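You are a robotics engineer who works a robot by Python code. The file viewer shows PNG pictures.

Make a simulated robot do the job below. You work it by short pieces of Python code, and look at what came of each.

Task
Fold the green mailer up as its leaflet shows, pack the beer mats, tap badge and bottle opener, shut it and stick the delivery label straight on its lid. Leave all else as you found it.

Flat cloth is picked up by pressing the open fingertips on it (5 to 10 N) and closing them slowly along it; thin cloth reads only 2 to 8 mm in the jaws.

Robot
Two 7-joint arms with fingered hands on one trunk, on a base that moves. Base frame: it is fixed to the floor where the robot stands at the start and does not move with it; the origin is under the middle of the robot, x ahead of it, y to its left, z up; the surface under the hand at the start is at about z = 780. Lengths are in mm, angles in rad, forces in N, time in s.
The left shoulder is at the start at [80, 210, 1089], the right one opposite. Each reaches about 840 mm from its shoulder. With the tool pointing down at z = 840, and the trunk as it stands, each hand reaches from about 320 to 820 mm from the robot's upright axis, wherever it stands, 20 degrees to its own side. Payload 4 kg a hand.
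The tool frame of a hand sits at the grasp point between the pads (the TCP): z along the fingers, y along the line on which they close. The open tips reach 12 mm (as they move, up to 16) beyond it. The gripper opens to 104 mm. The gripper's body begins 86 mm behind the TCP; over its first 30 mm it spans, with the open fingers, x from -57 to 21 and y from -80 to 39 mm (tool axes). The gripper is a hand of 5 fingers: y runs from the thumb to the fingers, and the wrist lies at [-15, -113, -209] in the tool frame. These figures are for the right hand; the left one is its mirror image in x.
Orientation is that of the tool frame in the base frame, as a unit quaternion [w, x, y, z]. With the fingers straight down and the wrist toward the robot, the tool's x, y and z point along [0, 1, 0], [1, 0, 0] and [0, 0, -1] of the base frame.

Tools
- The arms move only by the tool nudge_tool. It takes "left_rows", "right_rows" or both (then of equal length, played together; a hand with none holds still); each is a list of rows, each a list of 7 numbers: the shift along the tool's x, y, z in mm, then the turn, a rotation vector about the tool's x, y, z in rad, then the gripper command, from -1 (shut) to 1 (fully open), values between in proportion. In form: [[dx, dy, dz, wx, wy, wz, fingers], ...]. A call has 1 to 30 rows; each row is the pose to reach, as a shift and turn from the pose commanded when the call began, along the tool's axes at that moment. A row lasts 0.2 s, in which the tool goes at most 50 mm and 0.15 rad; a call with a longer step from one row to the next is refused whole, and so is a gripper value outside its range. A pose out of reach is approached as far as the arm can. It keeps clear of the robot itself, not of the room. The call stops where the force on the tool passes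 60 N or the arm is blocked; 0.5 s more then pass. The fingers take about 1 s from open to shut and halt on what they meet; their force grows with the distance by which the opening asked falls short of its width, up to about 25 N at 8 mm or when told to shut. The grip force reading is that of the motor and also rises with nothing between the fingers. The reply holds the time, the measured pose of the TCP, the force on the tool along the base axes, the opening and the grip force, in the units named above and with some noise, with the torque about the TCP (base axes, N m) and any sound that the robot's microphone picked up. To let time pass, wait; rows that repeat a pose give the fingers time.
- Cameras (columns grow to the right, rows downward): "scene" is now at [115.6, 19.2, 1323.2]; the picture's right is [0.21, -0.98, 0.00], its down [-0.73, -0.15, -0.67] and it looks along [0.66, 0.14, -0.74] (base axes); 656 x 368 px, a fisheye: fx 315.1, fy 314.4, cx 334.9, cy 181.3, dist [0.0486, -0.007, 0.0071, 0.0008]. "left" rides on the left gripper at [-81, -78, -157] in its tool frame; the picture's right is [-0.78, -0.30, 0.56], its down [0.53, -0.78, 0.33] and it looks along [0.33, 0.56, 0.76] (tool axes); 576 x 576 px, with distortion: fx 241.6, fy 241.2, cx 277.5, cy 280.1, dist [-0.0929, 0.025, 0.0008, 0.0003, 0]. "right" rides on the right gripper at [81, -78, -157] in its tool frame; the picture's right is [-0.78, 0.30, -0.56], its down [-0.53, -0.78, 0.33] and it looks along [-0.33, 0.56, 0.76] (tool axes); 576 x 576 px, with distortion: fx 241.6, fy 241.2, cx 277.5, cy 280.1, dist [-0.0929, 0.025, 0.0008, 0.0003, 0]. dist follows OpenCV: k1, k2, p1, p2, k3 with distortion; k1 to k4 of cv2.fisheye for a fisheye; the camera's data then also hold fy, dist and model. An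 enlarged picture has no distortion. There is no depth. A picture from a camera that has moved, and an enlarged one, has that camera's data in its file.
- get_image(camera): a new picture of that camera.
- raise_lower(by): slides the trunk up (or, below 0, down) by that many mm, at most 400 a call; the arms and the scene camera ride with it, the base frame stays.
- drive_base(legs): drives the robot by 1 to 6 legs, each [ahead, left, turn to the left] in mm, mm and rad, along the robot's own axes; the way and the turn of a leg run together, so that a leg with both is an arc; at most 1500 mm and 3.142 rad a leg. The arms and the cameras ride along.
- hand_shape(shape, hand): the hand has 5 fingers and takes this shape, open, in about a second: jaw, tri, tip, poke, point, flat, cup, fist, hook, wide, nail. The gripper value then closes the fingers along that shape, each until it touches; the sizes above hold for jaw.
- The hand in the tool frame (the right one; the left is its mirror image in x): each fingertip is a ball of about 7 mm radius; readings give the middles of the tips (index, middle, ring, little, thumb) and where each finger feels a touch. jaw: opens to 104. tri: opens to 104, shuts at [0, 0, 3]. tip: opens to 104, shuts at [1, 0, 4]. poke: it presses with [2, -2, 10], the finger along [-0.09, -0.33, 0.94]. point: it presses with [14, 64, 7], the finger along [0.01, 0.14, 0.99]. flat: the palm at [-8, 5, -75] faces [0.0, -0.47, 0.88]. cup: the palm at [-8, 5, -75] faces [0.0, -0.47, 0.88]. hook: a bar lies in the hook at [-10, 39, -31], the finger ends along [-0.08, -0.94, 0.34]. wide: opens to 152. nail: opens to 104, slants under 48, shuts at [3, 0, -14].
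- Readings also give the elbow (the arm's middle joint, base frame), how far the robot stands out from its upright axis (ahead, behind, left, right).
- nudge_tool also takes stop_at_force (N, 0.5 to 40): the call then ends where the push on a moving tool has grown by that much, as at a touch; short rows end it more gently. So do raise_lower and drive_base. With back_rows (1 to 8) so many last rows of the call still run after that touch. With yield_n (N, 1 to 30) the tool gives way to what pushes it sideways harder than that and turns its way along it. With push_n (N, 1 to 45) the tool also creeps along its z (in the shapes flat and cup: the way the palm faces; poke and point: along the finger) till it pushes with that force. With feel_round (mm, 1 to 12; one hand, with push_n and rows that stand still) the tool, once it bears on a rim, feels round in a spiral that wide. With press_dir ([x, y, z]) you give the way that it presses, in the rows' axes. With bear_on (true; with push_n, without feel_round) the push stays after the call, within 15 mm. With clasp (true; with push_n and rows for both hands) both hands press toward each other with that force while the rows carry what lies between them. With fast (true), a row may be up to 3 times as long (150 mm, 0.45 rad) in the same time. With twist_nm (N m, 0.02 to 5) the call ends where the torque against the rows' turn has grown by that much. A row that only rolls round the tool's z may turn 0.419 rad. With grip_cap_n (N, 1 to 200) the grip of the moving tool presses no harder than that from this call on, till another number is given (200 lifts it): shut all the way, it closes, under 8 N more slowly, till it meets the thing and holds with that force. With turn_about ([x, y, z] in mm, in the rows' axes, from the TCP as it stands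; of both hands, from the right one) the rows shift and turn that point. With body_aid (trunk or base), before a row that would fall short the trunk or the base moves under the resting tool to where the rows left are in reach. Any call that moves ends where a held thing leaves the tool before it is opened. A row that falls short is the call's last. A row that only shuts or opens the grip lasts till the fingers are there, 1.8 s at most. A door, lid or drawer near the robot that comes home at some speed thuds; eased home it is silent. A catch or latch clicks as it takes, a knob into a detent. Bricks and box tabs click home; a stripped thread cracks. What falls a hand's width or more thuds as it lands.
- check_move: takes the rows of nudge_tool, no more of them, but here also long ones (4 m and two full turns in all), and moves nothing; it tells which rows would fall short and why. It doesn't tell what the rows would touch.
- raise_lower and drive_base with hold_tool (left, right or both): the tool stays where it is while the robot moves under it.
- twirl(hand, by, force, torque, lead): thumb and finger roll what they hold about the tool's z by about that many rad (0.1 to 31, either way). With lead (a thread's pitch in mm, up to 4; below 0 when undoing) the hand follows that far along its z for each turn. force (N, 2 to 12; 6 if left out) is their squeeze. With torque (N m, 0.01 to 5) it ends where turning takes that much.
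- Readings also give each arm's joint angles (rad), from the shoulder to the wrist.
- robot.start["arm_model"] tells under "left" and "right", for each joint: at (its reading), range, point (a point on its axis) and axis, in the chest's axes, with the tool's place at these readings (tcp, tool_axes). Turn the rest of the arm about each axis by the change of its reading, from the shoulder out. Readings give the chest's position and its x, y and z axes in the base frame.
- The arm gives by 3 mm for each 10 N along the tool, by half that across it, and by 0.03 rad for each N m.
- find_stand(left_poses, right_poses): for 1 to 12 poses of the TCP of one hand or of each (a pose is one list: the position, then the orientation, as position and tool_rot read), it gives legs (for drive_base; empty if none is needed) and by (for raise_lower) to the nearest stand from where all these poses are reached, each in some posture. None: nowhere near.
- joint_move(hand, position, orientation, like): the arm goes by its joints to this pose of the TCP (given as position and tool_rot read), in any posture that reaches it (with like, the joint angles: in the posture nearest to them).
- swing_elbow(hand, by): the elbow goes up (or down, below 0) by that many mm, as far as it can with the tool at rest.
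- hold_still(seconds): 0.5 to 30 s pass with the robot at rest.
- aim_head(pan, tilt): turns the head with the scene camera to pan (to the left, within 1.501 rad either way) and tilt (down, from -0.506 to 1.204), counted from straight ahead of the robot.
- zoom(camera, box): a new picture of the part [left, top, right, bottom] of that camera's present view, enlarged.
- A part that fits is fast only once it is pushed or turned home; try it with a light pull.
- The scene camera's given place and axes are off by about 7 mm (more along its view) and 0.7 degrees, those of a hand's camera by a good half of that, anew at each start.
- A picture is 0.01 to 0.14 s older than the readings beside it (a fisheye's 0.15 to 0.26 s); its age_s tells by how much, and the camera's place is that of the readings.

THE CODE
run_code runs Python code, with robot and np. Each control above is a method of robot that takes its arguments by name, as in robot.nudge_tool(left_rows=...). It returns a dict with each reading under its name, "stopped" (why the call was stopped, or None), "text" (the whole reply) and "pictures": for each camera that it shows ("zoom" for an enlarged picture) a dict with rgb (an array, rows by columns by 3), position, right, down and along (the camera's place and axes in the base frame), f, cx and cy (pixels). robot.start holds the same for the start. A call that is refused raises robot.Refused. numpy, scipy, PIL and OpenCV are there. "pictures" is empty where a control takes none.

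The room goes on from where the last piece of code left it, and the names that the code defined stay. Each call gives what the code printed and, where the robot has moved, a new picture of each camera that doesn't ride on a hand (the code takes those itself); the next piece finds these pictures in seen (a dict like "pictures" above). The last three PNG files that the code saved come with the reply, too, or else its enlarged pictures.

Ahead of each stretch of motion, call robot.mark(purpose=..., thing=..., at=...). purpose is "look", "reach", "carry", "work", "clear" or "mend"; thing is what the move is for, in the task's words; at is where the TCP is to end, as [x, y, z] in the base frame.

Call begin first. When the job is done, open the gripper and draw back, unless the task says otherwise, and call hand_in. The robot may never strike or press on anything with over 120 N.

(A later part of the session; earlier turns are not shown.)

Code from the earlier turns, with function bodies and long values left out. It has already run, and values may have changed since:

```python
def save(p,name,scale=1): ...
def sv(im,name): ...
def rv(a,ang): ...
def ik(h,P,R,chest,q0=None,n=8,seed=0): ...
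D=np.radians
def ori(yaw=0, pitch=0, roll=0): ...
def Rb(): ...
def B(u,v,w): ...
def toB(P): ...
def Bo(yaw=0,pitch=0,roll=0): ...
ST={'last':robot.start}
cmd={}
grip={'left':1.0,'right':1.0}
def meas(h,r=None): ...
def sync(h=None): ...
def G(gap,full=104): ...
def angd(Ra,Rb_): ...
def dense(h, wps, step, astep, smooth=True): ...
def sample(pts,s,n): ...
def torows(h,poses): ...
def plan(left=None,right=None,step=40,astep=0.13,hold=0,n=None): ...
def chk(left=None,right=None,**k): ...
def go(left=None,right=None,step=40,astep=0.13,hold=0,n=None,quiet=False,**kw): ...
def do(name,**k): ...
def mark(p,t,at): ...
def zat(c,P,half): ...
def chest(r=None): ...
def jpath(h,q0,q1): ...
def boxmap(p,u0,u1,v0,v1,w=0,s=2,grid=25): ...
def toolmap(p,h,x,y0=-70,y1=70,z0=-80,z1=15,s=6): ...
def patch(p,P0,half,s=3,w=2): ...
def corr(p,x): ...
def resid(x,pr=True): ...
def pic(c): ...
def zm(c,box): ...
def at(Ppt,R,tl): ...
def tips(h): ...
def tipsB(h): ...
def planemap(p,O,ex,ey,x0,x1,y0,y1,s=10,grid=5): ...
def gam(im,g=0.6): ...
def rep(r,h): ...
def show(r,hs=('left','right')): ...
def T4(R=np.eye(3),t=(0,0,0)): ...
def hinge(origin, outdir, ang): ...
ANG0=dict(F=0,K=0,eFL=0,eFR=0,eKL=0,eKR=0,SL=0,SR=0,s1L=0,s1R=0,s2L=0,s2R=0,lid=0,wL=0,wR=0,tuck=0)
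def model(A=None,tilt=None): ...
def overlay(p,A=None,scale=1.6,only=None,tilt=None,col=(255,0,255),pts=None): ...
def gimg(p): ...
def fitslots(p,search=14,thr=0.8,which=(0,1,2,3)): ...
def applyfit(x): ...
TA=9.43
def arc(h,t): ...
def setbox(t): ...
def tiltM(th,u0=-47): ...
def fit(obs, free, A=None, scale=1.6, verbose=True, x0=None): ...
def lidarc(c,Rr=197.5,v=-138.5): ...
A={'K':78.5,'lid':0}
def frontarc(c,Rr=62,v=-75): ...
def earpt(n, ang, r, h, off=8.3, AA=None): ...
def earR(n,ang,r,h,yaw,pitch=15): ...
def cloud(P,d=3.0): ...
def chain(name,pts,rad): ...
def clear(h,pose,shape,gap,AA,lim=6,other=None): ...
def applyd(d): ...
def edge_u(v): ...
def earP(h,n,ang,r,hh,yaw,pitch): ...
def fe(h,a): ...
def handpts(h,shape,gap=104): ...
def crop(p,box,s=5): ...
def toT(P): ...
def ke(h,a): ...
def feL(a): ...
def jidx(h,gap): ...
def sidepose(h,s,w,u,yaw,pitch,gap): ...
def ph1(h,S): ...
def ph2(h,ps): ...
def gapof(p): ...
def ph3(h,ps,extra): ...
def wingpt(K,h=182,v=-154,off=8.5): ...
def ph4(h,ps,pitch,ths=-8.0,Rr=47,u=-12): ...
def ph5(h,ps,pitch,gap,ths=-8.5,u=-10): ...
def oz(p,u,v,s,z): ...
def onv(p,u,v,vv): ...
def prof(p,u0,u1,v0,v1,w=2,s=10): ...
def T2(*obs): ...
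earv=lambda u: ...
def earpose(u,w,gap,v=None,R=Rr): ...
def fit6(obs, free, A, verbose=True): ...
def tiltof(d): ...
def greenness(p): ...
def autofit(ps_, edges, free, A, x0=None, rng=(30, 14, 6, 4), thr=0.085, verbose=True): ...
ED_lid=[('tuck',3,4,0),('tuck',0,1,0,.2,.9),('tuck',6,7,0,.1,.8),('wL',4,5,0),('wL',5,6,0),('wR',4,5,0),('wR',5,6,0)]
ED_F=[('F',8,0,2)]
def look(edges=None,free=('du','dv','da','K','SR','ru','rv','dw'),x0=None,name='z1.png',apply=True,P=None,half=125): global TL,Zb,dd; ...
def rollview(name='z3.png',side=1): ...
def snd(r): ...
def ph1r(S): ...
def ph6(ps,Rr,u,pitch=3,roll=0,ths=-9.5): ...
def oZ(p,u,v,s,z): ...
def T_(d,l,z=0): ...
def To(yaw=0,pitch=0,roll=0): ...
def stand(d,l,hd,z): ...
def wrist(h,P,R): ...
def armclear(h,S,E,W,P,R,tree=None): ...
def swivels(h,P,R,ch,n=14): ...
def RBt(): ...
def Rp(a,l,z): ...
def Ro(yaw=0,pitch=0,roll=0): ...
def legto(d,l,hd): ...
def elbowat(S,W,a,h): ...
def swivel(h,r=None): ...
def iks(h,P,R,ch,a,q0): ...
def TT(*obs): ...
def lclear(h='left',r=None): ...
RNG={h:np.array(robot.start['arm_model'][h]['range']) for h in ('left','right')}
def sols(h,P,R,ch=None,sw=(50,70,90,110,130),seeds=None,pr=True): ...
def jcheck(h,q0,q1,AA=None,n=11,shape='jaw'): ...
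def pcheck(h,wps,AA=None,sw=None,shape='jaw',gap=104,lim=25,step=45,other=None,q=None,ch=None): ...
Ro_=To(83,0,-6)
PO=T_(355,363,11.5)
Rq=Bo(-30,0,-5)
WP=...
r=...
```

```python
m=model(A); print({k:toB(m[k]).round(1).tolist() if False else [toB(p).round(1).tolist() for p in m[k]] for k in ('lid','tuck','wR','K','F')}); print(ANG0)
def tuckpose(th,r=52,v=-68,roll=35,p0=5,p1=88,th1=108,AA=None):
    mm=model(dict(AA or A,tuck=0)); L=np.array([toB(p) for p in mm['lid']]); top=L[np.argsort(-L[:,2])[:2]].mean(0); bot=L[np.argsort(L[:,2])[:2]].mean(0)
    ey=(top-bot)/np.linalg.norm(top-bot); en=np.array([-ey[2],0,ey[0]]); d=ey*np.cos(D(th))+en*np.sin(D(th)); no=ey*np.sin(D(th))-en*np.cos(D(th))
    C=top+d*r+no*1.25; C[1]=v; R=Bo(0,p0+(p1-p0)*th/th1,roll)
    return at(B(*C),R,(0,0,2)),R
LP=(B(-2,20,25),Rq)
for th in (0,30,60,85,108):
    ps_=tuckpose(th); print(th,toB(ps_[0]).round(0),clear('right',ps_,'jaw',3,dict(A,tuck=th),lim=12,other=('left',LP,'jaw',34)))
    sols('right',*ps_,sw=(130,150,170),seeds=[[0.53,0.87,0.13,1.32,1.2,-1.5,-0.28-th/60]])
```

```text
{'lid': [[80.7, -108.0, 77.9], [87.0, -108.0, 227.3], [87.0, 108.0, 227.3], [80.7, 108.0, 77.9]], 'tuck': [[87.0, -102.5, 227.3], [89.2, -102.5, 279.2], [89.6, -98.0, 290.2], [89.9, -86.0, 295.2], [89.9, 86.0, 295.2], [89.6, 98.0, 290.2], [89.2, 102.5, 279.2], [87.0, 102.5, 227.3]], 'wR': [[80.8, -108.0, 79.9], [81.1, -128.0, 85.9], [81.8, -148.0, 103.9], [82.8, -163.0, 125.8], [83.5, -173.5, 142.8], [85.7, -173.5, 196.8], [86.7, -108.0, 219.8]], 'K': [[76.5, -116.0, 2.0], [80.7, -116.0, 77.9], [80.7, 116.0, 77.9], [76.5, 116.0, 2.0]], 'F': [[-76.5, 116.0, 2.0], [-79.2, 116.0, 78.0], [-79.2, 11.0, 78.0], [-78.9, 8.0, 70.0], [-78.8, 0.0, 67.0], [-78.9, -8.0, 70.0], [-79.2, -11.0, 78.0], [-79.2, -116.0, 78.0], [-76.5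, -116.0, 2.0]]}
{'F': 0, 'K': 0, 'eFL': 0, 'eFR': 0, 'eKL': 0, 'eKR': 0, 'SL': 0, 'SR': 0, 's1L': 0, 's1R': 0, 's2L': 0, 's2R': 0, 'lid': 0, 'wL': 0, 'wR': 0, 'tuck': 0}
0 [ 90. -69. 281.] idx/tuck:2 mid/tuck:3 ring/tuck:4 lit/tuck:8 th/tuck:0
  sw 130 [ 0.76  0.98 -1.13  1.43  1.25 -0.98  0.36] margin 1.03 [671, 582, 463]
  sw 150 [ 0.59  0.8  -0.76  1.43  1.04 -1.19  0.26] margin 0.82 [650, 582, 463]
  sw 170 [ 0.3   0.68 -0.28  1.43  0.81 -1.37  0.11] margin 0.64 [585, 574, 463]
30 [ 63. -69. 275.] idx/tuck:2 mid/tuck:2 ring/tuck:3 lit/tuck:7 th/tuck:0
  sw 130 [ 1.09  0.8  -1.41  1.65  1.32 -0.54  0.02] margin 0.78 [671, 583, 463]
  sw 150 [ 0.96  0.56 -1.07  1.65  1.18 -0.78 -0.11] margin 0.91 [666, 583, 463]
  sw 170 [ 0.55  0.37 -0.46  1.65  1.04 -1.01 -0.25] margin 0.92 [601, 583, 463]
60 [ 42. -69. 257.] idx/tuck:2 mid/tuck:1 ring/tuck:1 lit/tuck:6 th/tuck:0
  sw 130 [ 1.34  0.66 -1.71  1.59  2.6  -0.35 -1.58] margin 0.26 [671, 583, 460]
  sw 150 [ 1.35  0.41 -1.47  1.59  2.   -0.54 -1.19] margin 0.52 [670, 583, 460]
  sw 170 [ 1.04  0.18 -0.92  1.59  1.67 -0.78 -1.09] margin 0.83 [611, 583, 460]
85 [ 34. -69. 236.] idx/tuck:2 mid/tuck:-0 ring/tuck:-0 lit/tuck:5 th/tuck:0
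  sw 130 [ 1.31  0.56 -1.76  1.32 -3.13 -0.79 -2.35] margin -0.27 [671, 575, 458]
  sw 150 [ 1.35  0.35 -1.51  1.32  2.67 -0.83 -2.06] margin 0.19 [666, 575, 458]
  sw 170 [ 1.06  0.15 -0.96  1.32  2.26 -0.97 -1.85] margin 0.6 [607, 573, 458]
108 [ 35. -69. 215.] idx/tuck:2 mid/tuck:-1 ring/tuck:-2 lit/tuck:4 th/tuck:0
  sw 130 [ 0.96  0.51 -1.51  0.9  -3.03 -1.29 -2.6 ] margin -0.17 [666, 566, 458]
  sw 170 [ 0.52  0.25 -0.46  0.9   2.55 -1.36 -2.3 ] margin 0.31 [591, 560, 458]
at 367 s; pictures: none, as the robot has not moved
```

```python
def lidframe(AA):
    mm=model(AA); L=np.array([toB(p) for p in mm['lid']]); h=(L[0]+L[3])/2; t=(L[1]+L[2])/2
    ey=(t-h)/np.linalg.norm(t-h); return h,ey,np.array([-ey[2],0,ey[0]])
def wingpose(hd,lid,th,thh,gam_,x=53,y=106,follow=0.65,lid0=0.8):
    s=1 if hd=='left' else -1; eo=np.array([0,s,0.]); h,ey,en=lidframe(dict(A,lid=lid))
    d=lambda t,en:np.cos(D(t))*eo+np.sin(D(t))*en; no=lambda t,en:np.sin(D(t))*eo-np.cos(D(t))*en
    C=h+y*ey+108*eo+x*d(th,en)+1.25*no(th,en)
    _,ey2,en2=lidframe(dict(A,lid=lid0+(lid-lid0)*follow))
    yt=no(thh,en2); zt=-np.cos(D(gam_))*d(thh,en2)-np.sin(D(gam_))*ey2; R=Rb()@np.c_[np.cross(yt,zt),yt,zt]
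    return at(B(*C),R,(0,0,2)),R
for gm,fo in ((40,0.65),(45,0.8),(35,0.5)):
  print('--- gamma',gm,'follow',fo)
  for lid,th,thh in ((0.8,0,5),(0.8,50,35),(0.8,96,58),(25,96,58),(46,96,58)):
    pr_=wingpose('right',lid,th,thh,gm,follow=fo); pl2=wingpose('left',lid,th,thh,gm,follow=fo); AA=dict(A,lid=lid,wL=th,wR=th,tuck=70)
    print(lid,th,toB(pr_[0]).round(0),'W',toB(wrist('right',*pr_)).round(0),clear('right',pr_,'tip',3,AA,lim=12,other=('left',pl2,'tip',3)))
    if lid!=25 and th!=50:
        sols('right',*pr_,sw=(140,170),seeds=[[0.53,0.5,-0.3,1.32,1.2,-1.3,-0.5]]); sols('left',*pl2,sw=(110,140,170),seeds=[[0.3,0.5,-1.0,1.3,-0.3,-1.0,1.0],[0.3,0.5,-0.5,1.3,-1.2,-1.0,1.0]])
```

```text
--- gamma 40 follow 0.65
0.8 0 [  86. -163.  185.] W [ -36. -322.  313.] idx/wR:2 mid/wR:11 th/wR:0
  sw 140 [ 0.78  0.83 -0.93  0.97  1.55 -1.07 -0.1 ] margin 0.94 [668, 677, 553]
  sw 170 [ 0.49  0.69 -0.26  0.97  1.11 -1.3  -0.16] margin 0.71 [618, 623, 553]
  sw 110 [ 1.14  0.96 -1.81  1.65  0.73 -0.43  1.38] margin 0.73 [232, 79, 79]
  sw 140 [ 1.18  0.58 -1.48  1.65  0.81 -0.71  0.87] margin 0.69 [239, 79, 79]
  sw 170 [ 0.73  0.23 -0.69  1.65  0.7  -0.97  0.49] margin 0.92 [248, 79, 79]
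0.8 50 [  45. -144.  187.] W [-140. -219.  317.] idx/wR:0 mid/wR:12 th/wR:0
0.8 96 [  31. -105.  187.] W [-167.  -99.  319.] idx/wR:-3 th/wR:-2
  sw 140 [ 1.21  0.56 -1.74  1.84 -0.13 -0.96  1.94] margin 0.66 [671, 498, 450]
  sw 170 [ 1.22  0.15 -1.43  1.84 -0.15 -0.9   1.43] margin 0.65 [618, 498, 450]
  sw 110 [ 0.33  0.96 -1.84  1.72 -0.01 -1.79  2.98] margin 0.02 [129, 134, 213]
  sw 140 [ 0.4   0.57 -1.54  1.72 -0.42 -1.71  2.59] margin 0.3 [167, 172, 213]
  sw 170 [ 0.    0.2  -0.82  1.72 -0.78 -1.48  2.26] margin 0.53 [245, 249, 213]
25 96 [  -9. -105.  158.] W [-236.  -99.  230.] idx/wR:-3 th/wR:-2
46 96 [ -32. -105.  120.] W [-269.  -99.  137.] idx/wR:-3 th/wR:-2
  sw 140 [-1.24 -0.49  0.6   1.5  -1.81 -0.66 -2.81] margin 0.19 [671, 504, 454]
  sw 170 [-0.41 -0.34  0.22  1.5  -2.57 -0.36 -2.39] margin 0.29 [669, 504, 454]
  sw 110 [ 0.08  0.68 -2.15  1.3  -0.48 -2.   -2.82] margin 0.01 [153, 158, 217]
  sw 140 [ 0.37  0.4  -1.98  1.3  -0.98 -1.79 -3.06] margin -0.06 [189, 194, 217]
  sw 170 [ 0.92  0.11 -2.1   1.3  -1.41 -1.5   3.1 ] margin -0.1 [263, 259, 217]
--- gamma 45 follow 0.8
0.8 0 [  86. -162.  185.] W [ -34. -310.  328.] idx/wR:2 mid/wR:10 th/wR:0
  sw 140 [ 0.78  0.84 -0.94  1.03  1.44 -1.06 -0.04] margin 0.95 [668, 669, 553]
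  sw 170 [ 0.48  0.69 -0.26  1.03  1.02 -1.3  -0.13] margin 0.71 [616, 621, 553]
  sw 110 [ 1.1   0.98 -1.78  1.67  0.67 -0.54  1.42] margin 0.77 [225, 90, 91]
  sw 140 [ 1.12  0.59 -1.44  1.68  0.7  -0.79  0.93] margin 0.75 [231, 91, 91]
  sw 170 [ 0.64  0.25 -0.64  1.68  0.59 -1.03  0.54] margin 0.89 [241, 91, 91]
0.8 50 [  45. -144.  187.] W [-133. -209.  332.] idx/wR:0 mid/wR:11 th/wR:0
0.8 96 [  31. -104.  187.] W [-157.  -93.  333.] idx/wR:-4 th/wR:-2
  sw 140 [ 1.11  0.58 -1.64  1.84 -0.08 -1.08  1.87] margin 0.73 [671, 491, 450]
  sw 170 [ 0.89  0.17 -1.12  1.84 -0.17 -1.03  1.4 ] margin 0.73 [609, 491, 450]
  sw 110 [ 0.31  0.99 -1.78  1.71  0.09 -1.81  2.9 ] margin 0.1 [127, 132, 214]
  sw 140 [ 0.34  0.6  -1.46  1.71 -0.34 -1.76  2.51] margin 0.25 [162, 167, 214]
  sw 170 [-0.13  0.24 -0.67  1.71 -0.72 -1.55  2.17] margin 0.46 [241, 246, 214]
25 96 [  -9. -104.  158.] W [-235.  -93.  232.] idx/wR:-3 th/wR:-2
46 96 [ -32. -104.  120.] W [-270.  -93.  126.] idx/wR:-3 th/wR:-2
  sw 140 [-1.28 -0.48  0.59  1.46 -1.85 -0.75 -2.8 ] margin 0.2 [671, 497, 454]
  sw 170 [-0.45 -0.33  0.22  1.46 -2.54 -0.46 -2.44] margin 0.32 [669, 497, 454]
  sw 110 [ 0.03  0.66 -2.12  1.23 -0.49 -2.03 -2.84] margin -0.02 [159, 164, 218]
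  sw 140 [ 0.29  0.39 -1.91  1.23 -1.01 -1.83 -3.07] margin -0.07 [190, 195, 218]
  sw 170 [ 0.67  0.1  -1.86  1.23 -1.45 -1.55  3.11] margin -0.11 [262, 259, 218]
--- gamma 35 follow 0.5
0.8 0 [  86. -163.  185.] W [ -37. -332.  298.] idx/wR:2 mid/wR:12 th/wR:0
  sw 140 [ 0.78  0.83 -0.92  0.91  1.66 -1.08 -0.15] margin 0.88 [668, 683, 553]
  sw 170 [ 0.5   0.7  -0.25  0.91  1.2  -1.31 -0.19] margin 0.7 [620, 625, 553]
  sw 110 [ 1.18  0.94 -1.84  1.62  0.82 -0.32  1.3 ] margin 0.69 [238, 68, 69]
  sw 140 [ 1.24  0.56 -1.51  1.62  0.94 -0.62  0.78] margin 0.63 [248, 68, 69]
  sw 170 [ 0.81  0.21 -0.74  1.62  0.82 -0.92  0.43] margin 0.95 [255, 68, 69]
0.8 50 [  45. -144.  187.] W [-146. -227.  302.] idx/wR:0 th/wR:0
0.8 96 [  31. -105.  187.] W [-177. -104.  304.] idx/wR:-3 th/wR:-2
  sw 140 [-1.84 -0.55  1.32  1.83 -0.2  -0.84  2.03] margin 0.03 [671, 503, 450]
  sw 170 [-1.57 -0.14  1.38  1.83 -0.13 -0.77  1.46] margin 0.3 [623, 503, 450]
  sw 110 [ 0.35  0.94 -1.89  1.72 -0.1  -1.78  3.06] margin -0.06 [130, 135, 213]
  sw 140 [ 0.46  0.55 -1.63  1.72 -0.5  -1.66  2.68] margin 0.32 [171, 176, 213]
  sw 170 [ 0.18  0.17 -1.02  1.72 -0.84 -1.41  2.37] margin 0.6 [249, 251, 213]
25 96 [  -9. -105.  158.] W [-237. -104.  228.] idx/wR:-3 th/wR:-2
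46 96 [ -32. -105.  120.] W [-268. -104.  148.] idx/wR:-3 th/wR:-3
  sw 140 [-1.21 -0.51  0.6   1.54  1.39  0.57  0.29] margin 0.64 [671, 511, 454]
  sw 170 [-0.39 -0.35  0.23  1.54 -2.6  -0.26 -2.34] margin 0.26 [670, 511, 454]
  sw 110 [ 0.13  0.7  -2.17  1.35 -0.46 -1.97 -2.8 ] margin 0.04 [148, 153, 217]
  sw 140 [ 0.43  0.42 -2.02  1.35 -0.95 -1.76 -3.05] margin -0.05 [186, 191, 217]
  sw 170 [-2.04 -0.13  0.88  1.35 -1.37 -1.46  3.1 ] margin -0.17 [264, 259, 217]
  sw 170 [ 1.1   0.13 -2.26  1.35 -1.37 -1.46  3.1 ] margin -0.1 [264, 259, 217]
at 367 s; pictures: none, as the robot has not moved
```

```python
def track(h,poses,ch,sw,q):
    out=[]
    for P,R in poses:
        q,e=iks(h,P,R,ch,sw,np.array(q,float)); out.append((q,e,min((q-RNG[h][:,0]).min(),(RNG[h][:,1]-q).min())))
    return out
seq=[(0.8,0,5),(0.8,25,20),(0.8,50,35),(0.8,75,47),(0.8,96,58),(15,96,58),(30,96,58),(46,96,58)]
for gm,fo in ((40,0.55),):
  for d_,z_ in ((-330,1295),(-330,1150),(-400,1150),(-400,1050),(-350,1050)):
    ch=stand(d_,8,1.3,z_)
    for sw in (130,165):
        o=track('right',[wingpose('right',*s,gm,follow=fo) for s in seq],ch,sw,[0.5,0.7,-0.5,1.2,1.2,-1.2,-0.1])
        o2=track('left',[wingpose('left',*s,gm,follow=fo) for s in seq],ch,sw,[0.5,0.5,-1.0,1.3,0.7,-0.9,0.6])
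        print(d_,z_,sw,'R',[ (round(x[2],1) if x[1]<3 else 'X') for x in o],o[0][0],o[-1][0]); print('      L',[ (round(x[2],1) if x[1]<3 else 'X') for x in o2],o2[0][0],o2[-1][0])
```

```text
-330 1295 130 R [np.float64(0.9), np.float64(0.7), np.float64(0.6), np.float64(0.7), np.float64(0.6), np.float64(0.4), np.float64(0.1), np.float64(-0.2)] [ 0.99  0.8  -1.29  1.27  1.44 -0.76  0.29] [ 1.09  0.56 -2.39  1.52 -1.09 -1.33  3.18]
      L [np.float64(0.9), np.float64(0.7), np.float64(0.7), np.float64(0.7), np.float64(0.5), np.float64(0.3), np.float64(0.1), np.float64(-0.2)] [ 0.96  0.79 -1.3   1.29  1.41 -0.73  0.33] [ 0.99  0.55 -2.34  1.5  -1.06 -1.38  3.18]
-330 1295 165 R [np.float64(0.9), np.float64(1.0), np.float64(0.7), np.float64(0.7), np.float64(0.8), np.float64(0.3), np.float64(-0.0), np.float64(-0.2)] [ 0.62  0.51 -0.5   1.28  1.04 -1.1   0.14] [ 1.94  0.31 -2.72  1.52 -1.49 -0.93  3.05]
      L [np.float64(0.9), np.float64(1.0), np.float64(0.8), np.float64(0.7), np.float64(0.8), np.float64(0.5), np.float64(0.0), np.float64(-0.1)] [ 0.59  0.5  -0.5   1.29  1.01 -1.08  0.17] [ 1.84  0.28 -2.68  1.5  -1.46 -0.98  3.04]
-330 1150 130 R [np.float64(0.9), np.float64(0.8), np.float64(0.6), np.float64(0.5), np.float64(0.3), np.float64(0.4), np.float64(0.5), np.float64(0.2)] [ 0.95  1.01 -1.11  1.48  1.37 -1.    0.64] [ 1.07  0.71 -2.23  2.01 -0.88 -1.45  2.78]
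      L [np.float64(0.9), np.float64(0.8), np.float64(0.6), np.float64(0.5), np.float64(0.3), np.float64(0.4), np.float64(0.5), np.float64(0.2)] [ 0.93  1.   -1.12  1.5   1.33 -0.98  0.68] [ 0.98  0.7  -2.19  1.99 -0.86 -1.51  2.78]
-330 1150 165 R [np.float64(0.6), np.float64(0.7), np.float64(0.6), np.float64(0.5), np.float64(0.4), np.float64(0.5), np.float64(0.5), np.float64(-0.0)] [ 0.56  0.72 -0.4   1.48  0.98 -1.37  0.47] [ 1.85  0.34 -2.59  2.01 -1.12 -1.02  2.49]
      L [np.float64(0.6), np.float64(0.7), np.float64(0.6), np.float64(0.5), np.float64(0.4), np.float64(0.5), np.float64(0.5), np.float64(0.0)] [ 0.53  0.71 -0.4   1.5   0.95 -1.36  0.5 ] [ 1.74  0.31 -2.53  1.99 -1.13 -1.08  2.49]
-400 1150 130 R [np.float64(1.0), np.float64(1.0), np.float64(0.9), np.float64(0.7), np.float64(0.5), np.float64(0.6), np.float64(0.6), np.float64(0.3)] [ 0.74  1.11 -1.02  1.14  1.45 -0.96  0.49] [ 0.94  0.67 -1.92  1.84 -0.78 -1.26  2.71]
      L [np.float64(1.1), np.float64(1.1), np.float64(0.9), np.float64(0.7), np.float64(0.5), np.float64(0.5), np.float64(0.5), np.float64(0.3)] [ 0.71  1.1  -1.02  1.17  1.41 -0.95  0.54] [ 0.84  0.67 -1.89  1.81 -0.78 -1.31  2.72]
-400 1150 165 R [np.float64(0.7), np.float64(0.8), np.float64(0.8), np.float64(0.7), np.float64(0.5), np.float64(0.7), np.float64(0.7), np.float64(0.6)] [ 0.44  0.9  -0.34  1.15  0.99 -1.27  0.37] [ 1.31  0.21 -1.89  1.84 -0.99 -0.88  2.36]
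      L [np.float64(0.7), np.float64(0.8), np.float64(0.8), np.float64(0.7), np.float64(0.5), np.float64(0.7), np.float64(0.7), np.float64(0.6)] [ 0.4   0.89 -0.34  1.17  0.96 -1.26  0.4 ] [ 1.13  0.2  -1.77  1.81 -1.02 -0.94  2.39]
-400 1050 130 R [np.float64(0.9), np.float64(0.9), np.float64(0.7), np.float64(0.5), np.float64(0.3), np.float64(0.3), np.float64(0.5), np.float64(0.5)] [ 0.7   1.29 -0.92  1.15  1.47 -1.11  0.63] [ 0.79  0.78 -1.64  2.04 -0.54 -1.41  2.43]
      L [np.float64(0.9), np.float64(0.9), np.float64(0.7), np.float64(0.5), np.float64(0.3), np.float64(0.3), np.float64(0.4), np.float64(0.5)] [ 0.68  1.28 -0.92  1.18  1.43 -1.1   0.68] [ 0.7   0.78 -1.61  2.02 -0.55 -1.46  2.45]
-400 1050 165 R [np.float64(0.6), np.float64(0.6), np.float64(0.5), np.float64(0.4), np.float64(0.3), np.float64(0.4), np.float64(0.5), np.float64(0.5)] [ 0.41  1.1  -0.29  1.15  0.98 -1.42  0.52] [ 0.61  0.26 -1.15  2.04 -0.73 -1.1   2.  ]
      L [np.float64(0.6), np.float64(0.6), np.float64(0.5), np.float64(0.4), np.float64(0.3), np.float64(0.4), np.float64(0.6), np.float64(0.5)] [ 0.38  1.09 -0.29  1.18  0.96 -1.41  0.55] [ 0.47  0.27 -1.07  2.02 -0.77 -1.14  2.03]
-350 1050 130 R [np.float64(0.9), np.float64(0.8), np.float64(0.6), np.float64(0.4), np.float64(0.1), np.float64(0.2), np.float64(0.3), np.float64(0.4)] [ 0.83  1.23 -0.95  1.4   1.43 -1.14  0.75] [ 0.87  0.77 -1.82  2.19 -0.62 -1.54  2.46]
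      L [np.float64(0.9), np.float64(0.8), np.float64(0.6), np.float64(0.3), np.float64(0.1), np.float64(0.2), np.float64(0.3), np.float64(0.4)] [ 0.81  1.22 -0.95  1.42  1.4  -1.14  0.79] [ 0.78  0.76 -1.78  2.17 -0.63 -1.59  2.47]
-350 1050 165 R [np.float64(0.5), np.float64(0.5), np.float64(0.4), np.float64(0.3), np.float64(0.2), np.float64(0.3), np.float64(0.4), np.float64(0.4)] [ 0.48  0.99 -0.31  1.4   0.99 -1.51  0.61] [ 1.11  0.23 -1.75  2.19 -0.82 -1.17  2.05]
      L [np.float64(0.5), np.float64(0.5), np.float64(0.4), np.float64(0.2), np.float64(0.2), np.float64(0.3), np.float64(0.4), np.float64(0.4)] [ 0.45  0.98 -0.31  1.42  0.97 -1.5   0.64] [ 0.93  0.23 -1.63  2.16 -0.86 -1.22  2.07]
at 367 s; pictures: none, as the robot has not moved
```

```python
TP=lambda th: tuckpose(th,r=52,v=-66,roll=30,p0=4,p1=86,th1=110)
p0=TP(0); pre=(p0[0]-45*p0[1][:,2],p0[1])
arcw=[TP(t) for t in range(0,111,10)]
mark('reach','tuck flap of the green mailer',p0[0])
do('hand_shape',shape='tip',hand='right')
chk(right=[(B(60,-170,335),pre[1]),pre]+arcw)
for p in arcw[::3]+[arcw[-1]]: print(clear('right',p,'tip',3,dict(A,tuck=60),lim=-99,other=('left',LP,'jaw',34)))
sync('left'); Pl=toB(cmd['left'][0]); grip['left']=G(16)
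r=go(left=[(B(*Pl),Rq,G(36)),(B(*Pl),Rq,G(36)),(B(Pl[0],Pl[1],23),Rq,G(36))],right=[(B(60,-170,335),pre[1],G(60)),(pre[0],pre[1],G(50))],step=36,hold=2)
Ht=zat('right',p0[0],120); save(Ht,'a.png',1.2); sv(overlay(Ht,A,1.3),'b.png')
save(zat('left',meas('left')[0],150),'c.png')
```

```text
every row is in reach
right fingertips at the last pose, as now bent (base frame): [[726.0, 75.0, 1050.0], [692.0, 36.0, 991.0], [699.0, 20.0, 986.0], [700.0, 6.0, 985.0], [718.0, 73.0, 932.0]]





t 371.0 stopped: 
  left B [-3.14 20.33 28.6 ] F_B [-3.43  1.26 15.2 ] T [0.17, -0.13, 0.06] gap 34.6 gf 0.1 elbow [ 442.  487. 1074.] q [ 0.35  0.74 -1.64  1.3   0.25 -0.84  1.04]
   touch [None, [14.7, 20.4, 11.4], None, None, [5.3, -27.6, 11.6]] meanF [-2.07  0.44 14.41] idx,thumb [14.56  2.72 25.  ] [-26.15  33.05  25.96] []
  right B [ 87.7  -87.88 319.8 ] F_B [-0.25 -0.26  0.1 ] T [-0.03, 0.01, -0.01] gap 51.0 gf 0.1 elbow [ 454.  -44. 1068.] q [ 0.12  0.78  0.02  1.45  0.62 -1.59  0.05]
   touch None meanF [ 0.09  0.05 -0.04] idx,thumb [119.67 -85.77 318.35] [ 55.44 -86.43 315.18] []
at 371 s; pictures: scene, a.png, b.png, c.png
```

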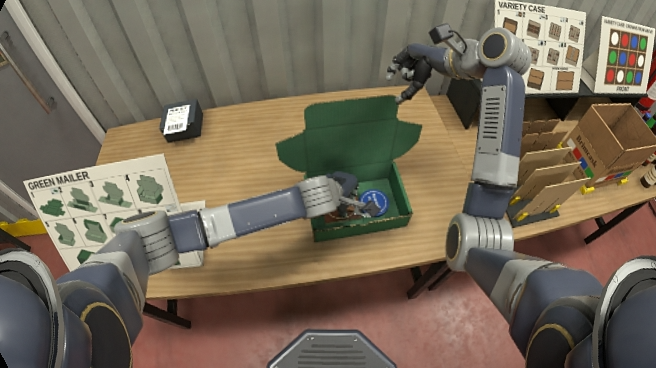

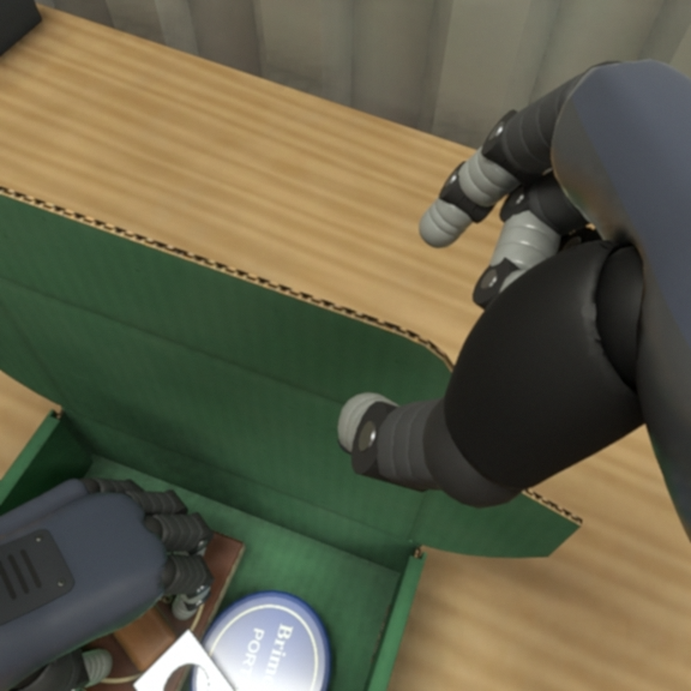

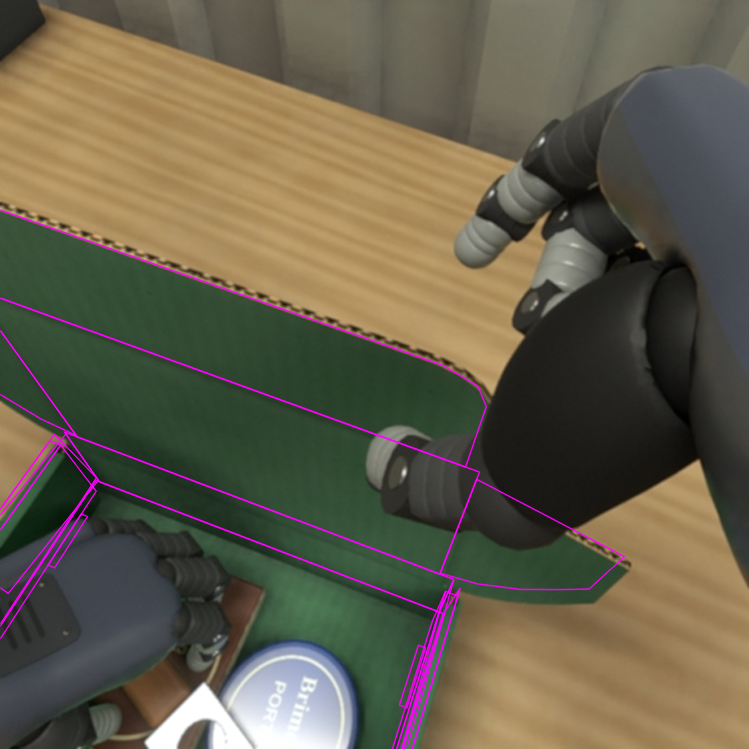

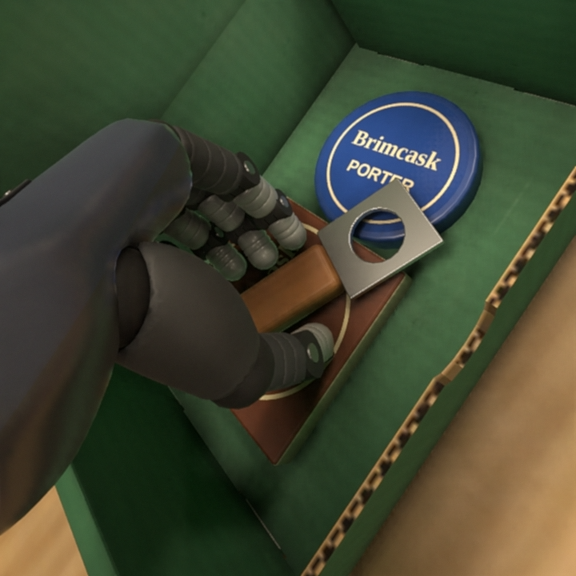

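```python
go(right=[(p0[0],p0[1],G(30))],step=18,quiet=True)
r=go(right=[(None,None,-1.0)],n=2,hold=1,grip_cap_n=12)
mark('work','tuck flap of the green mailer',TP(110)[0])
r=go(right=[TP(t) for t in range(10,61,10)],n=7)
print(ST['last']['left_force'])
z=zat('scene',B(50,0,170),110); sv(overlay(z,dict(A,tuck=60),1.3),'a.png')
```

```text
t 374.4 stopped: 
  right B [ 90.88 -65.17 281.3 ] F_B [-1.16  0.32  0.3 ] T [-0.01, 0.02, 0.02] gap 0.9 gf 12.0 elbow [ 431.  -34. 1050.] q [ 0.07  0.69  0.    1.45  0.59 -1.48  0.04]
   touch [[1.8, 1.8, 3.0], None, None, None, [-0.5, -1.3, 3.0]] meanF [-0.08  0.12  0.03] idx,thumb [ 97.47 -63.1  278.79] [ 84.97 -64.25 278.42] []
!! off right [-1.77 -1.09  7.69] 0.015
t 376.3 stopped: 
  right B [ 40.52 -67.74 265.  ] F_B [-2.04 -2.16 13.  ] T [0.08, 0.05, -0.01] gap 2.6 gf 12.7 elbow [263. -18. 993.] q [ 0.1   0.08  0.1   1.68  1.4  -0.82 -0.98]
   touch [[5.2, 6.9, 3.9], None, None, None, [2.6, 3.6, 2.1]] meanF None idx,thumb [ 49.17 -61.37 272.13] [ 39.91 -63.56 265.16] []
[2.6, -1.7, 12.9]
at 376 s; pictures: scene, a.png
```

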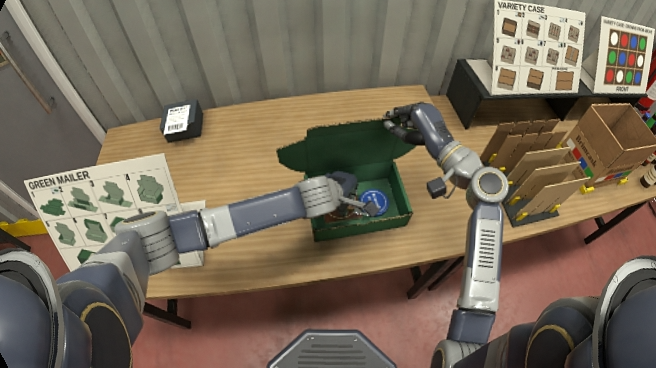

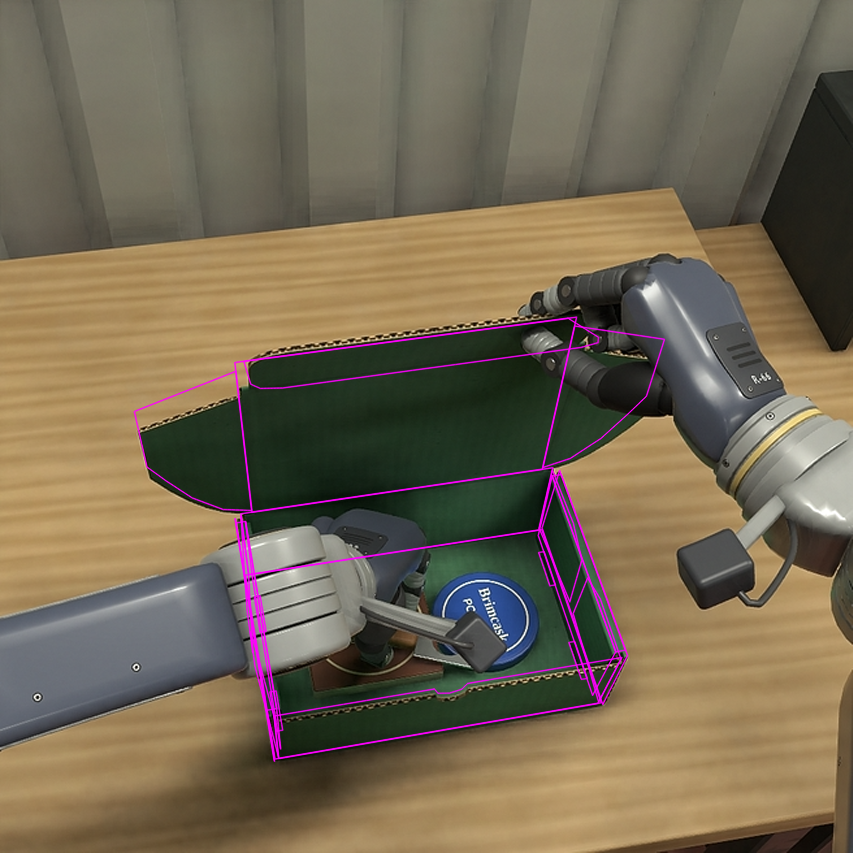

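```python
r=go(right=[TP(t) for t in range(70,111,10)],n=6,hold=2)
print(ST['last']['left_force'])
z=zat('scene',B(50,0,170),110); sv(overlay(z,dict(A,tuck=105),1.3),'a.png')
Ht=zat('right',B(50,0,200),200); sv(overlay(Ht,dict(A,tuck=105),1.3),'b.png')
Hl=pic('left'); save(Hl,'c.png',1.3)
```

```text
t 378.5 stopped: 
  right B [ 35.89 -66.97 214.8 ] F_B [-0.47  0.19  4.6 ] T [0.09, -0.01, 0.03] gap 1.3 gf 11.8 elbow [286. -19. 997.] q [ 0.07  0.17  0.14  0.99  2.39 -1.31 -2.28]
   touch [[4.2, 1.7, 5.0], None, None, None, [1.3, -0.7, 1.4]] meanF [-0.91 -0.03  4.51] idx,thumb [ 36.84 -60.41 220.08] [ 38.3  -65.72 209.25] []
[2.1, -0.4, 12.5]
at 378 s; pictures: scene, a.png, b.png, c.png
```

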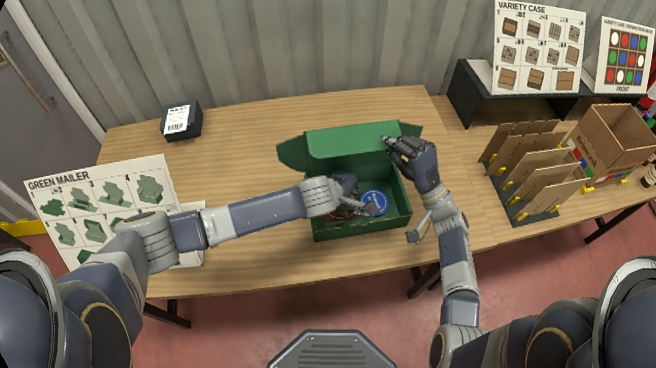

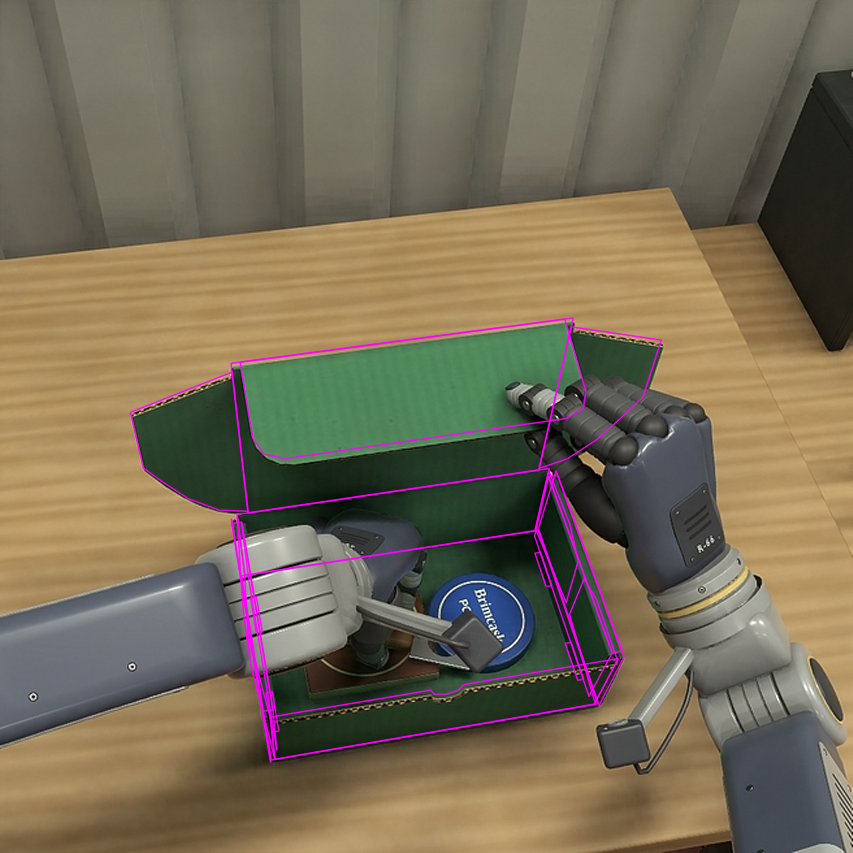

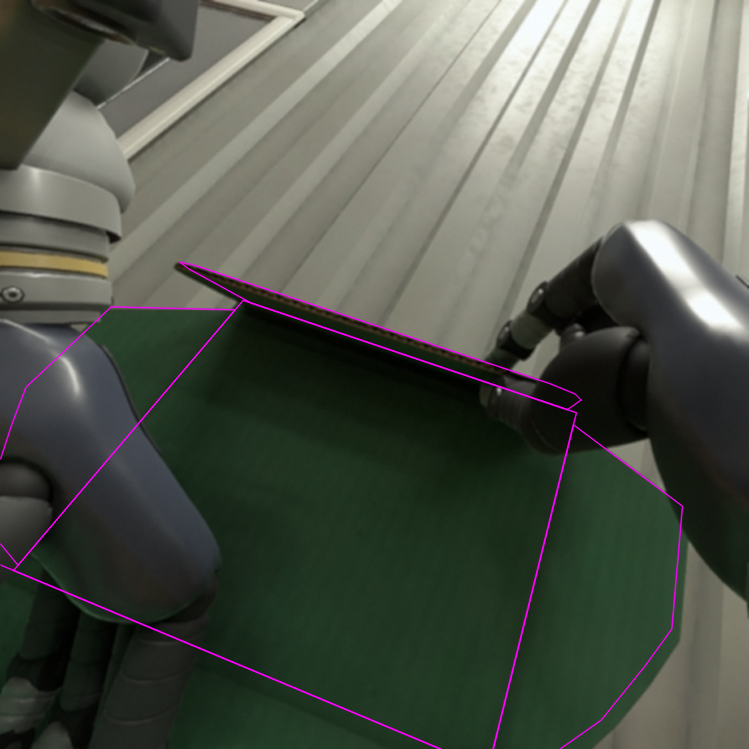

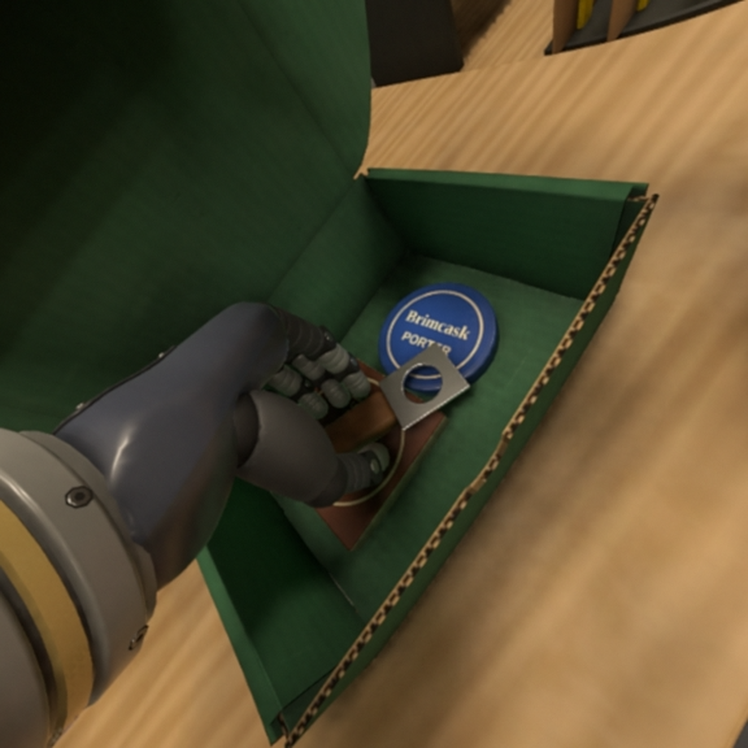

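```python
S4=stand(-400,8,1.3,1150); cn=chest()
def back(P,R,ch1,ch0): # pose now that becomes (P,R) once the chest is at ch1
    c,h=RBt(); R0=rv([0,0,1],h); M=R0@ch1[1].T; return M@(P-ch1[0])+np.array([c[0],c[1],ch0[0][2]]), M@R
wr0=wingpose('right',0.8,0,5,40); wl0=wingpose('left',0.8,0,5,40)
tr=back(B(-40,-225,190),wr0[1],S4,cn); tl=back(B(-120,150,170),wl0[1],S4,cn)
print(toB(tr[0]),toB(tl[0]))
AT=dict(A,tuck=68)
p=TP(75); WR_=[(TP(92)[0],TP(92)[1],G(6)),(p[0],p[1],G(36)),(p[0]-45*p[1][:,2]+B(0,-15,10)-B(0,0,0),p[1],G(46)),(B(-5,-115,320),Bo(0,30,40),G(50)),(tr[0],tr[1],G(50))]
pcheck('right',WR_,AA=AT,shape='tip',gap=46,sw=170,lim=15)
WL_=[(B(-5,22,75),Rq),(B(-25,45,140),Rq),(B(-35,130,230),Bo(-20,0,-25)),tl]
pcheck('left',WL_,AA=AT,gap=36,sw=115,lim=20)
```

```text
[   8.   -179.07  334.6 ] [  1.9  204.32 314.6 ]
[ 34. -67. 226.] [ 1.1   0.13 -1.04  1.25  2.42 -0.98 -2.1 ] 0 [606, 558, 455] fa/lid 180 idx/tuck:-2 mid/tuck:-0 ring/tuck:4
[ 35. -67. 239.] [ 1.4   0.13 -1.33  1.46  2.14 -0.77 -1.74] 0 [614, 565, 456] fa/lid 171 idx/tuck:11 mid/tuck:-0 ring/tuck:4
[ 22. -83. 257.] [ 1.61  0.13 -1.46  1.59  1.92 -0.77 -1.45] 0 [616, 586, 472] fa/lid 187 
[   2. -105.  278.] [ 1.74  0.13 -1.48  1.68  1.79 -0.86 -1.25] 0 [616, 609, 498] fa/lid 216 
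[  -1. -109.  293.] [ 1.31  0.18 -1.    1.76  1.51 -0.95 -0.82] 1 [618, 621, 503] fa/lid 226 
[  -3. -113.  309.] [ 0.98  0.27 -0.64  1.79  1.33 -1.11 -0.48] 1 [620, 625, 508] fa/lid 239 
[  -4. -121.  321.] [ 0.82  0.38 -0.47  1.78  1.23 -1.27 -0.22] 1 [625, 630, 518] fa/lid 253 
[   0. -140.  326.] [ 0.77  0.46 -0.39  1.75  1.15 -1.36  0.01] 1 [630, 635, 539] fa/lid 265 
[   4. -160.  330.] [ 0.73  0.55 -0.34  1.69  1.09 -1.46  0.21] 1 [638, 643, 554] fa/lid 274 
[   8. -179.  335.] [ 0.7   0.65 -0.29  1.61  1.04 -1.57  0.38] 0 [645, 652, 569] fa/lid 280 
[-4. 22. 64.] [ 0.36  0.85 -1.69  1.39  0.35 -0.91  1.08] 0 [139, 140, 274] fa/lid 64 
[-13.  31. 102.] [ 0.42  0.9  -1.69  1.54  0.39 -1.01  1.07] 0 [140, 141, 275] fa/lid 84 
[-25.  44. 138.] [ 0.48  0.94 -1.68  1.68  0.43 -1.11  1.07] 0 [143, 145, 277] fa/lid 115 palm/tuck:16
[-28.  72. 168.] [ 0.66  0.97 -1.7   1.82  0.51 -1.08  1.08] 1 [160, 157, 249] fa/lid 143 idx/tuck:16 mid/tuck:7 ring/tuck:7 lit/tuck:15 palm/tuck:5
[-31. 100. 198.] [ 0.84  0.99 -1.7   1.93  0.61 -1.04  1.08] 1 [185, 172, 223] fa/lid 177 idx/tuck:15 mid/tuck:9
[-35. 127. 227.] [ 1.02  1.01 -1.69  2.02  0.75 -1.    1.05] 1 [215, 184, 200] fa/lid 214 
[-23. 153. 256.] [ 1.18  1.03 -1.66  2.05  0.92 -0.92  1.  ] 1 [246, 185, 168] fa/lid 247 
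[-11. 179. 286.] [ 1.31  1.05 -1.62  2.04  1.11 -0.85  0.95] 1 [274, 179, 140] fa/lid 280 
[  2. 204. 315.] [ 1.42  1.07 -1.57  2.02  1.31 -0.8   0.9 ] 1 [300, 177, 118] fa/lid 312
at 378 s; pictures: none, as the robot has not moved
```

```python
mark('clear','tuck flap of the green mailer',tr[0])
p=TP(78); grip['right']=G(0)
go(right=[(TP(94)[0],TP(94)[1],G(4)),(p[0],p[1],G(34))],n=4,quiet=True)
pw=p[0]-50*p[1][:,2]+B(0,-15,5)-B(0,0,0)
sync('left')
r=go(right=[(pw,p[1],G(46)),(B(-8,-135,310),Bo(0,30,40),G(50)),(tr[0],tr[1],G(50))],
     left=[(B(-5,21,72),Rq,G(36)),(B(-42,42,128),Rq),(B(-55,140,215),Bo(-20,0,-25)),(tl[0],tl[1],G(50))],step=38)
lclear('left')
ED_T=[('tuck',3,4,0)]
Zb=zat('scene',B(30,0,120),115); print(ED_lid)
dd=autofit([Zb],[e for e in ED_lid if e[0]!='tuck']+ED_F,['du','dv','da','lid'],dict(A,tuck=68)); sv(overlay(Zb,dict(A,tuck=68,lid=dd['lid']),1.4),'a.png')
sv(overlay(zat('right',B(50,0,200),200),dict(A,tuck=68,lid=dd['lid']),1.3),'b.png')
```

```text
!! off left [ 0.7   0.98 -6.8 ] 0.011
t 383.3 stopped: 
  left B [  2.77 205.16 307.8 ] F_B [ 0.26 -0.25 -1.1 ] T [-0.02, 0.01, 0.0] gap 48.9 gf 0.0 elbow [ 275.  636. 1108.] q [ 1.42  0.9  -1.49  2.03  1.24 -0.95  0.85]
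   touch None meanF None idx,thumb [ 33.61 195.02 307.55] [-30.07 206.23 307.2 ] []
  right B [   9.4  -178.79  334.8 ] F_B [ 0.12 -0.43 -0.8 ] T [0.01, -0.02, 0.0] gap 49.4 gf 0.0 elbow [ 407.  -74. 1040.] q [ 0.35  0.63  0.19  1.63  0.84 -1.74  0.26]
   touch None meanF None idx,thumb [  41.5  -184.63  330.48] [ -21.56 -167.21  333.95] []
left swivel 125 clear [286, 172, 114] T [176.4 216.3 307.8] chest z 1295.2
[('tuck', 3, 4, 0), ('tuck', 0, 1, 0, 0.2, 0.9), ('tuck', 6, 7, 0, 0.1, 0.8), ('wL', 4, 5, 0), ('wL', 5, 6, 0), ('wR', 4, 5, 0), ('wR', 5, 6, 0)]
{'du': 0.3, 'dv': -1.0, 'da': -0.2, 'lid': 1.8} n [37] of 37 med 0.15
at 383 s; pictures: scene, a.png, b.png
```

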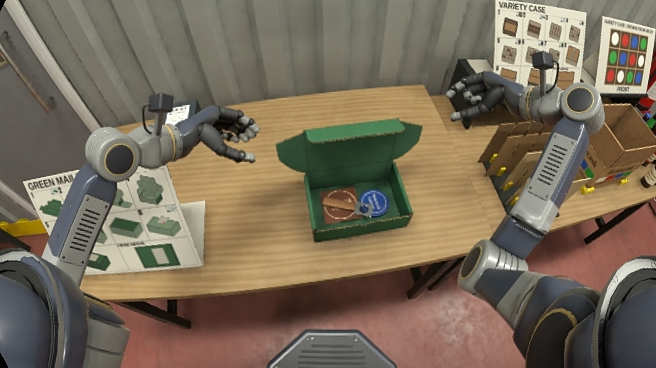

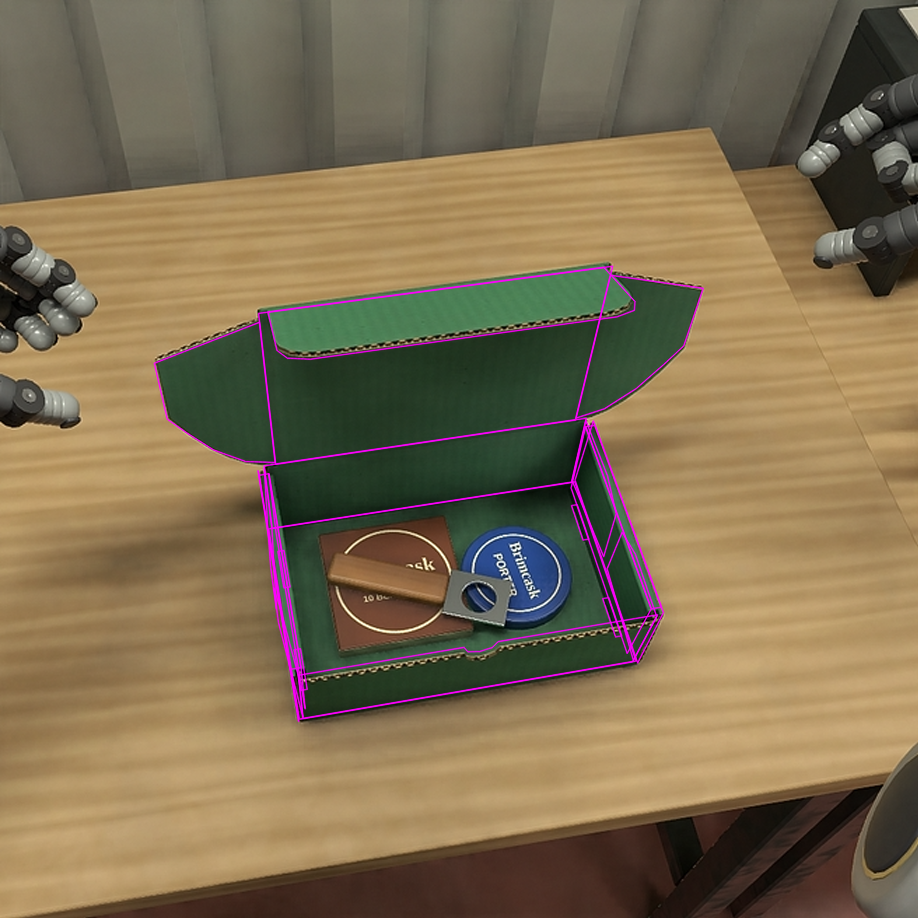

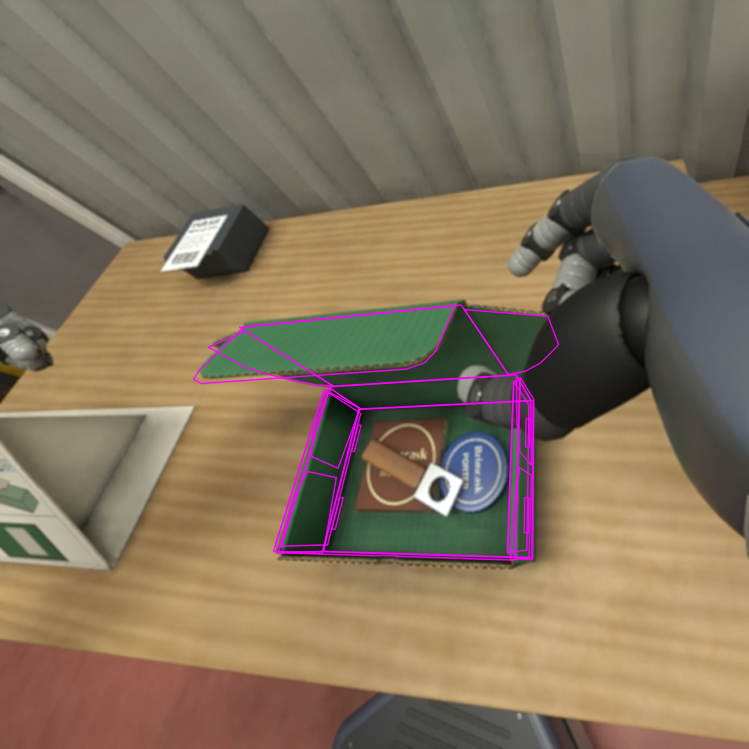

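```python
applyd({k:dd[k] for k in ('du','dv','da','lid')}); A['tuck']=68; sync()
mark('reach','lid wings of the green mailer',wl0[0])
r=do('drive_base',legs=[legto(-400,6,1.0)]); print(r['stopped'],snd(r))
r=do('raise_lower',by=1150-r['chest position'][2]); print(r['stopped'])
r=do('hand_shape',shape='tip',hand='left'); show(r,['left','right'])
c,h=RBt(); print(toT(c),np.degrees(h)-TA, swivel('left'),swivel('right'))
ED_W=[e for e in ED_lid if e[0]!='tuck']
Zb=zat('scene',B(30,0,120),125)
dd=autofit([Zb],ED_W+ED_F,['du','dv','da','lid'],A); sv(overlay(Zb,dict(A,lid=dd['lid']),1.4),'a.png')
```

```text
None []
None
t 388.6 stopped: 
  left B [-120.04  146.82  162.2 ] F_B [ 1.04 -0.4   0.  ] T [-0.01, -0.03, 0.03] gap 91.8 gf 0.0 elbow [114. 479. 960.] q [ 1.42  0.9  -1.49  2.03  1.24 -0.95  0.85]
   touch None meanF None idx,thumb [-62.67 151.13 157.49] [-178.39  139.51  164.36] []
  right B [ -40.76 -228.28  188.7 ] F_B [0.13 0.69 0.3 ] T [0.0, -0.01, -0.04] gap 49.4 gf 0.1 elbow [ 378. -189.  893.] q [ 0.36  0.63  0.19  1.63  0.84 -1.74  0.26]
   touch None meanF None idx,thumb [  -8.14 -227.78  184.38] [ -73.38 -222.94  187.85] []
[-402.78    2.22 -780.  ] 1.0551276508940646 126 -174
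{'du': -0.6, 'dv': 2.3, 'da': 0.3, 'lid': 2.4} n [37] of 37 med 0.15
at 389 s; pictures: scene, a.png
```

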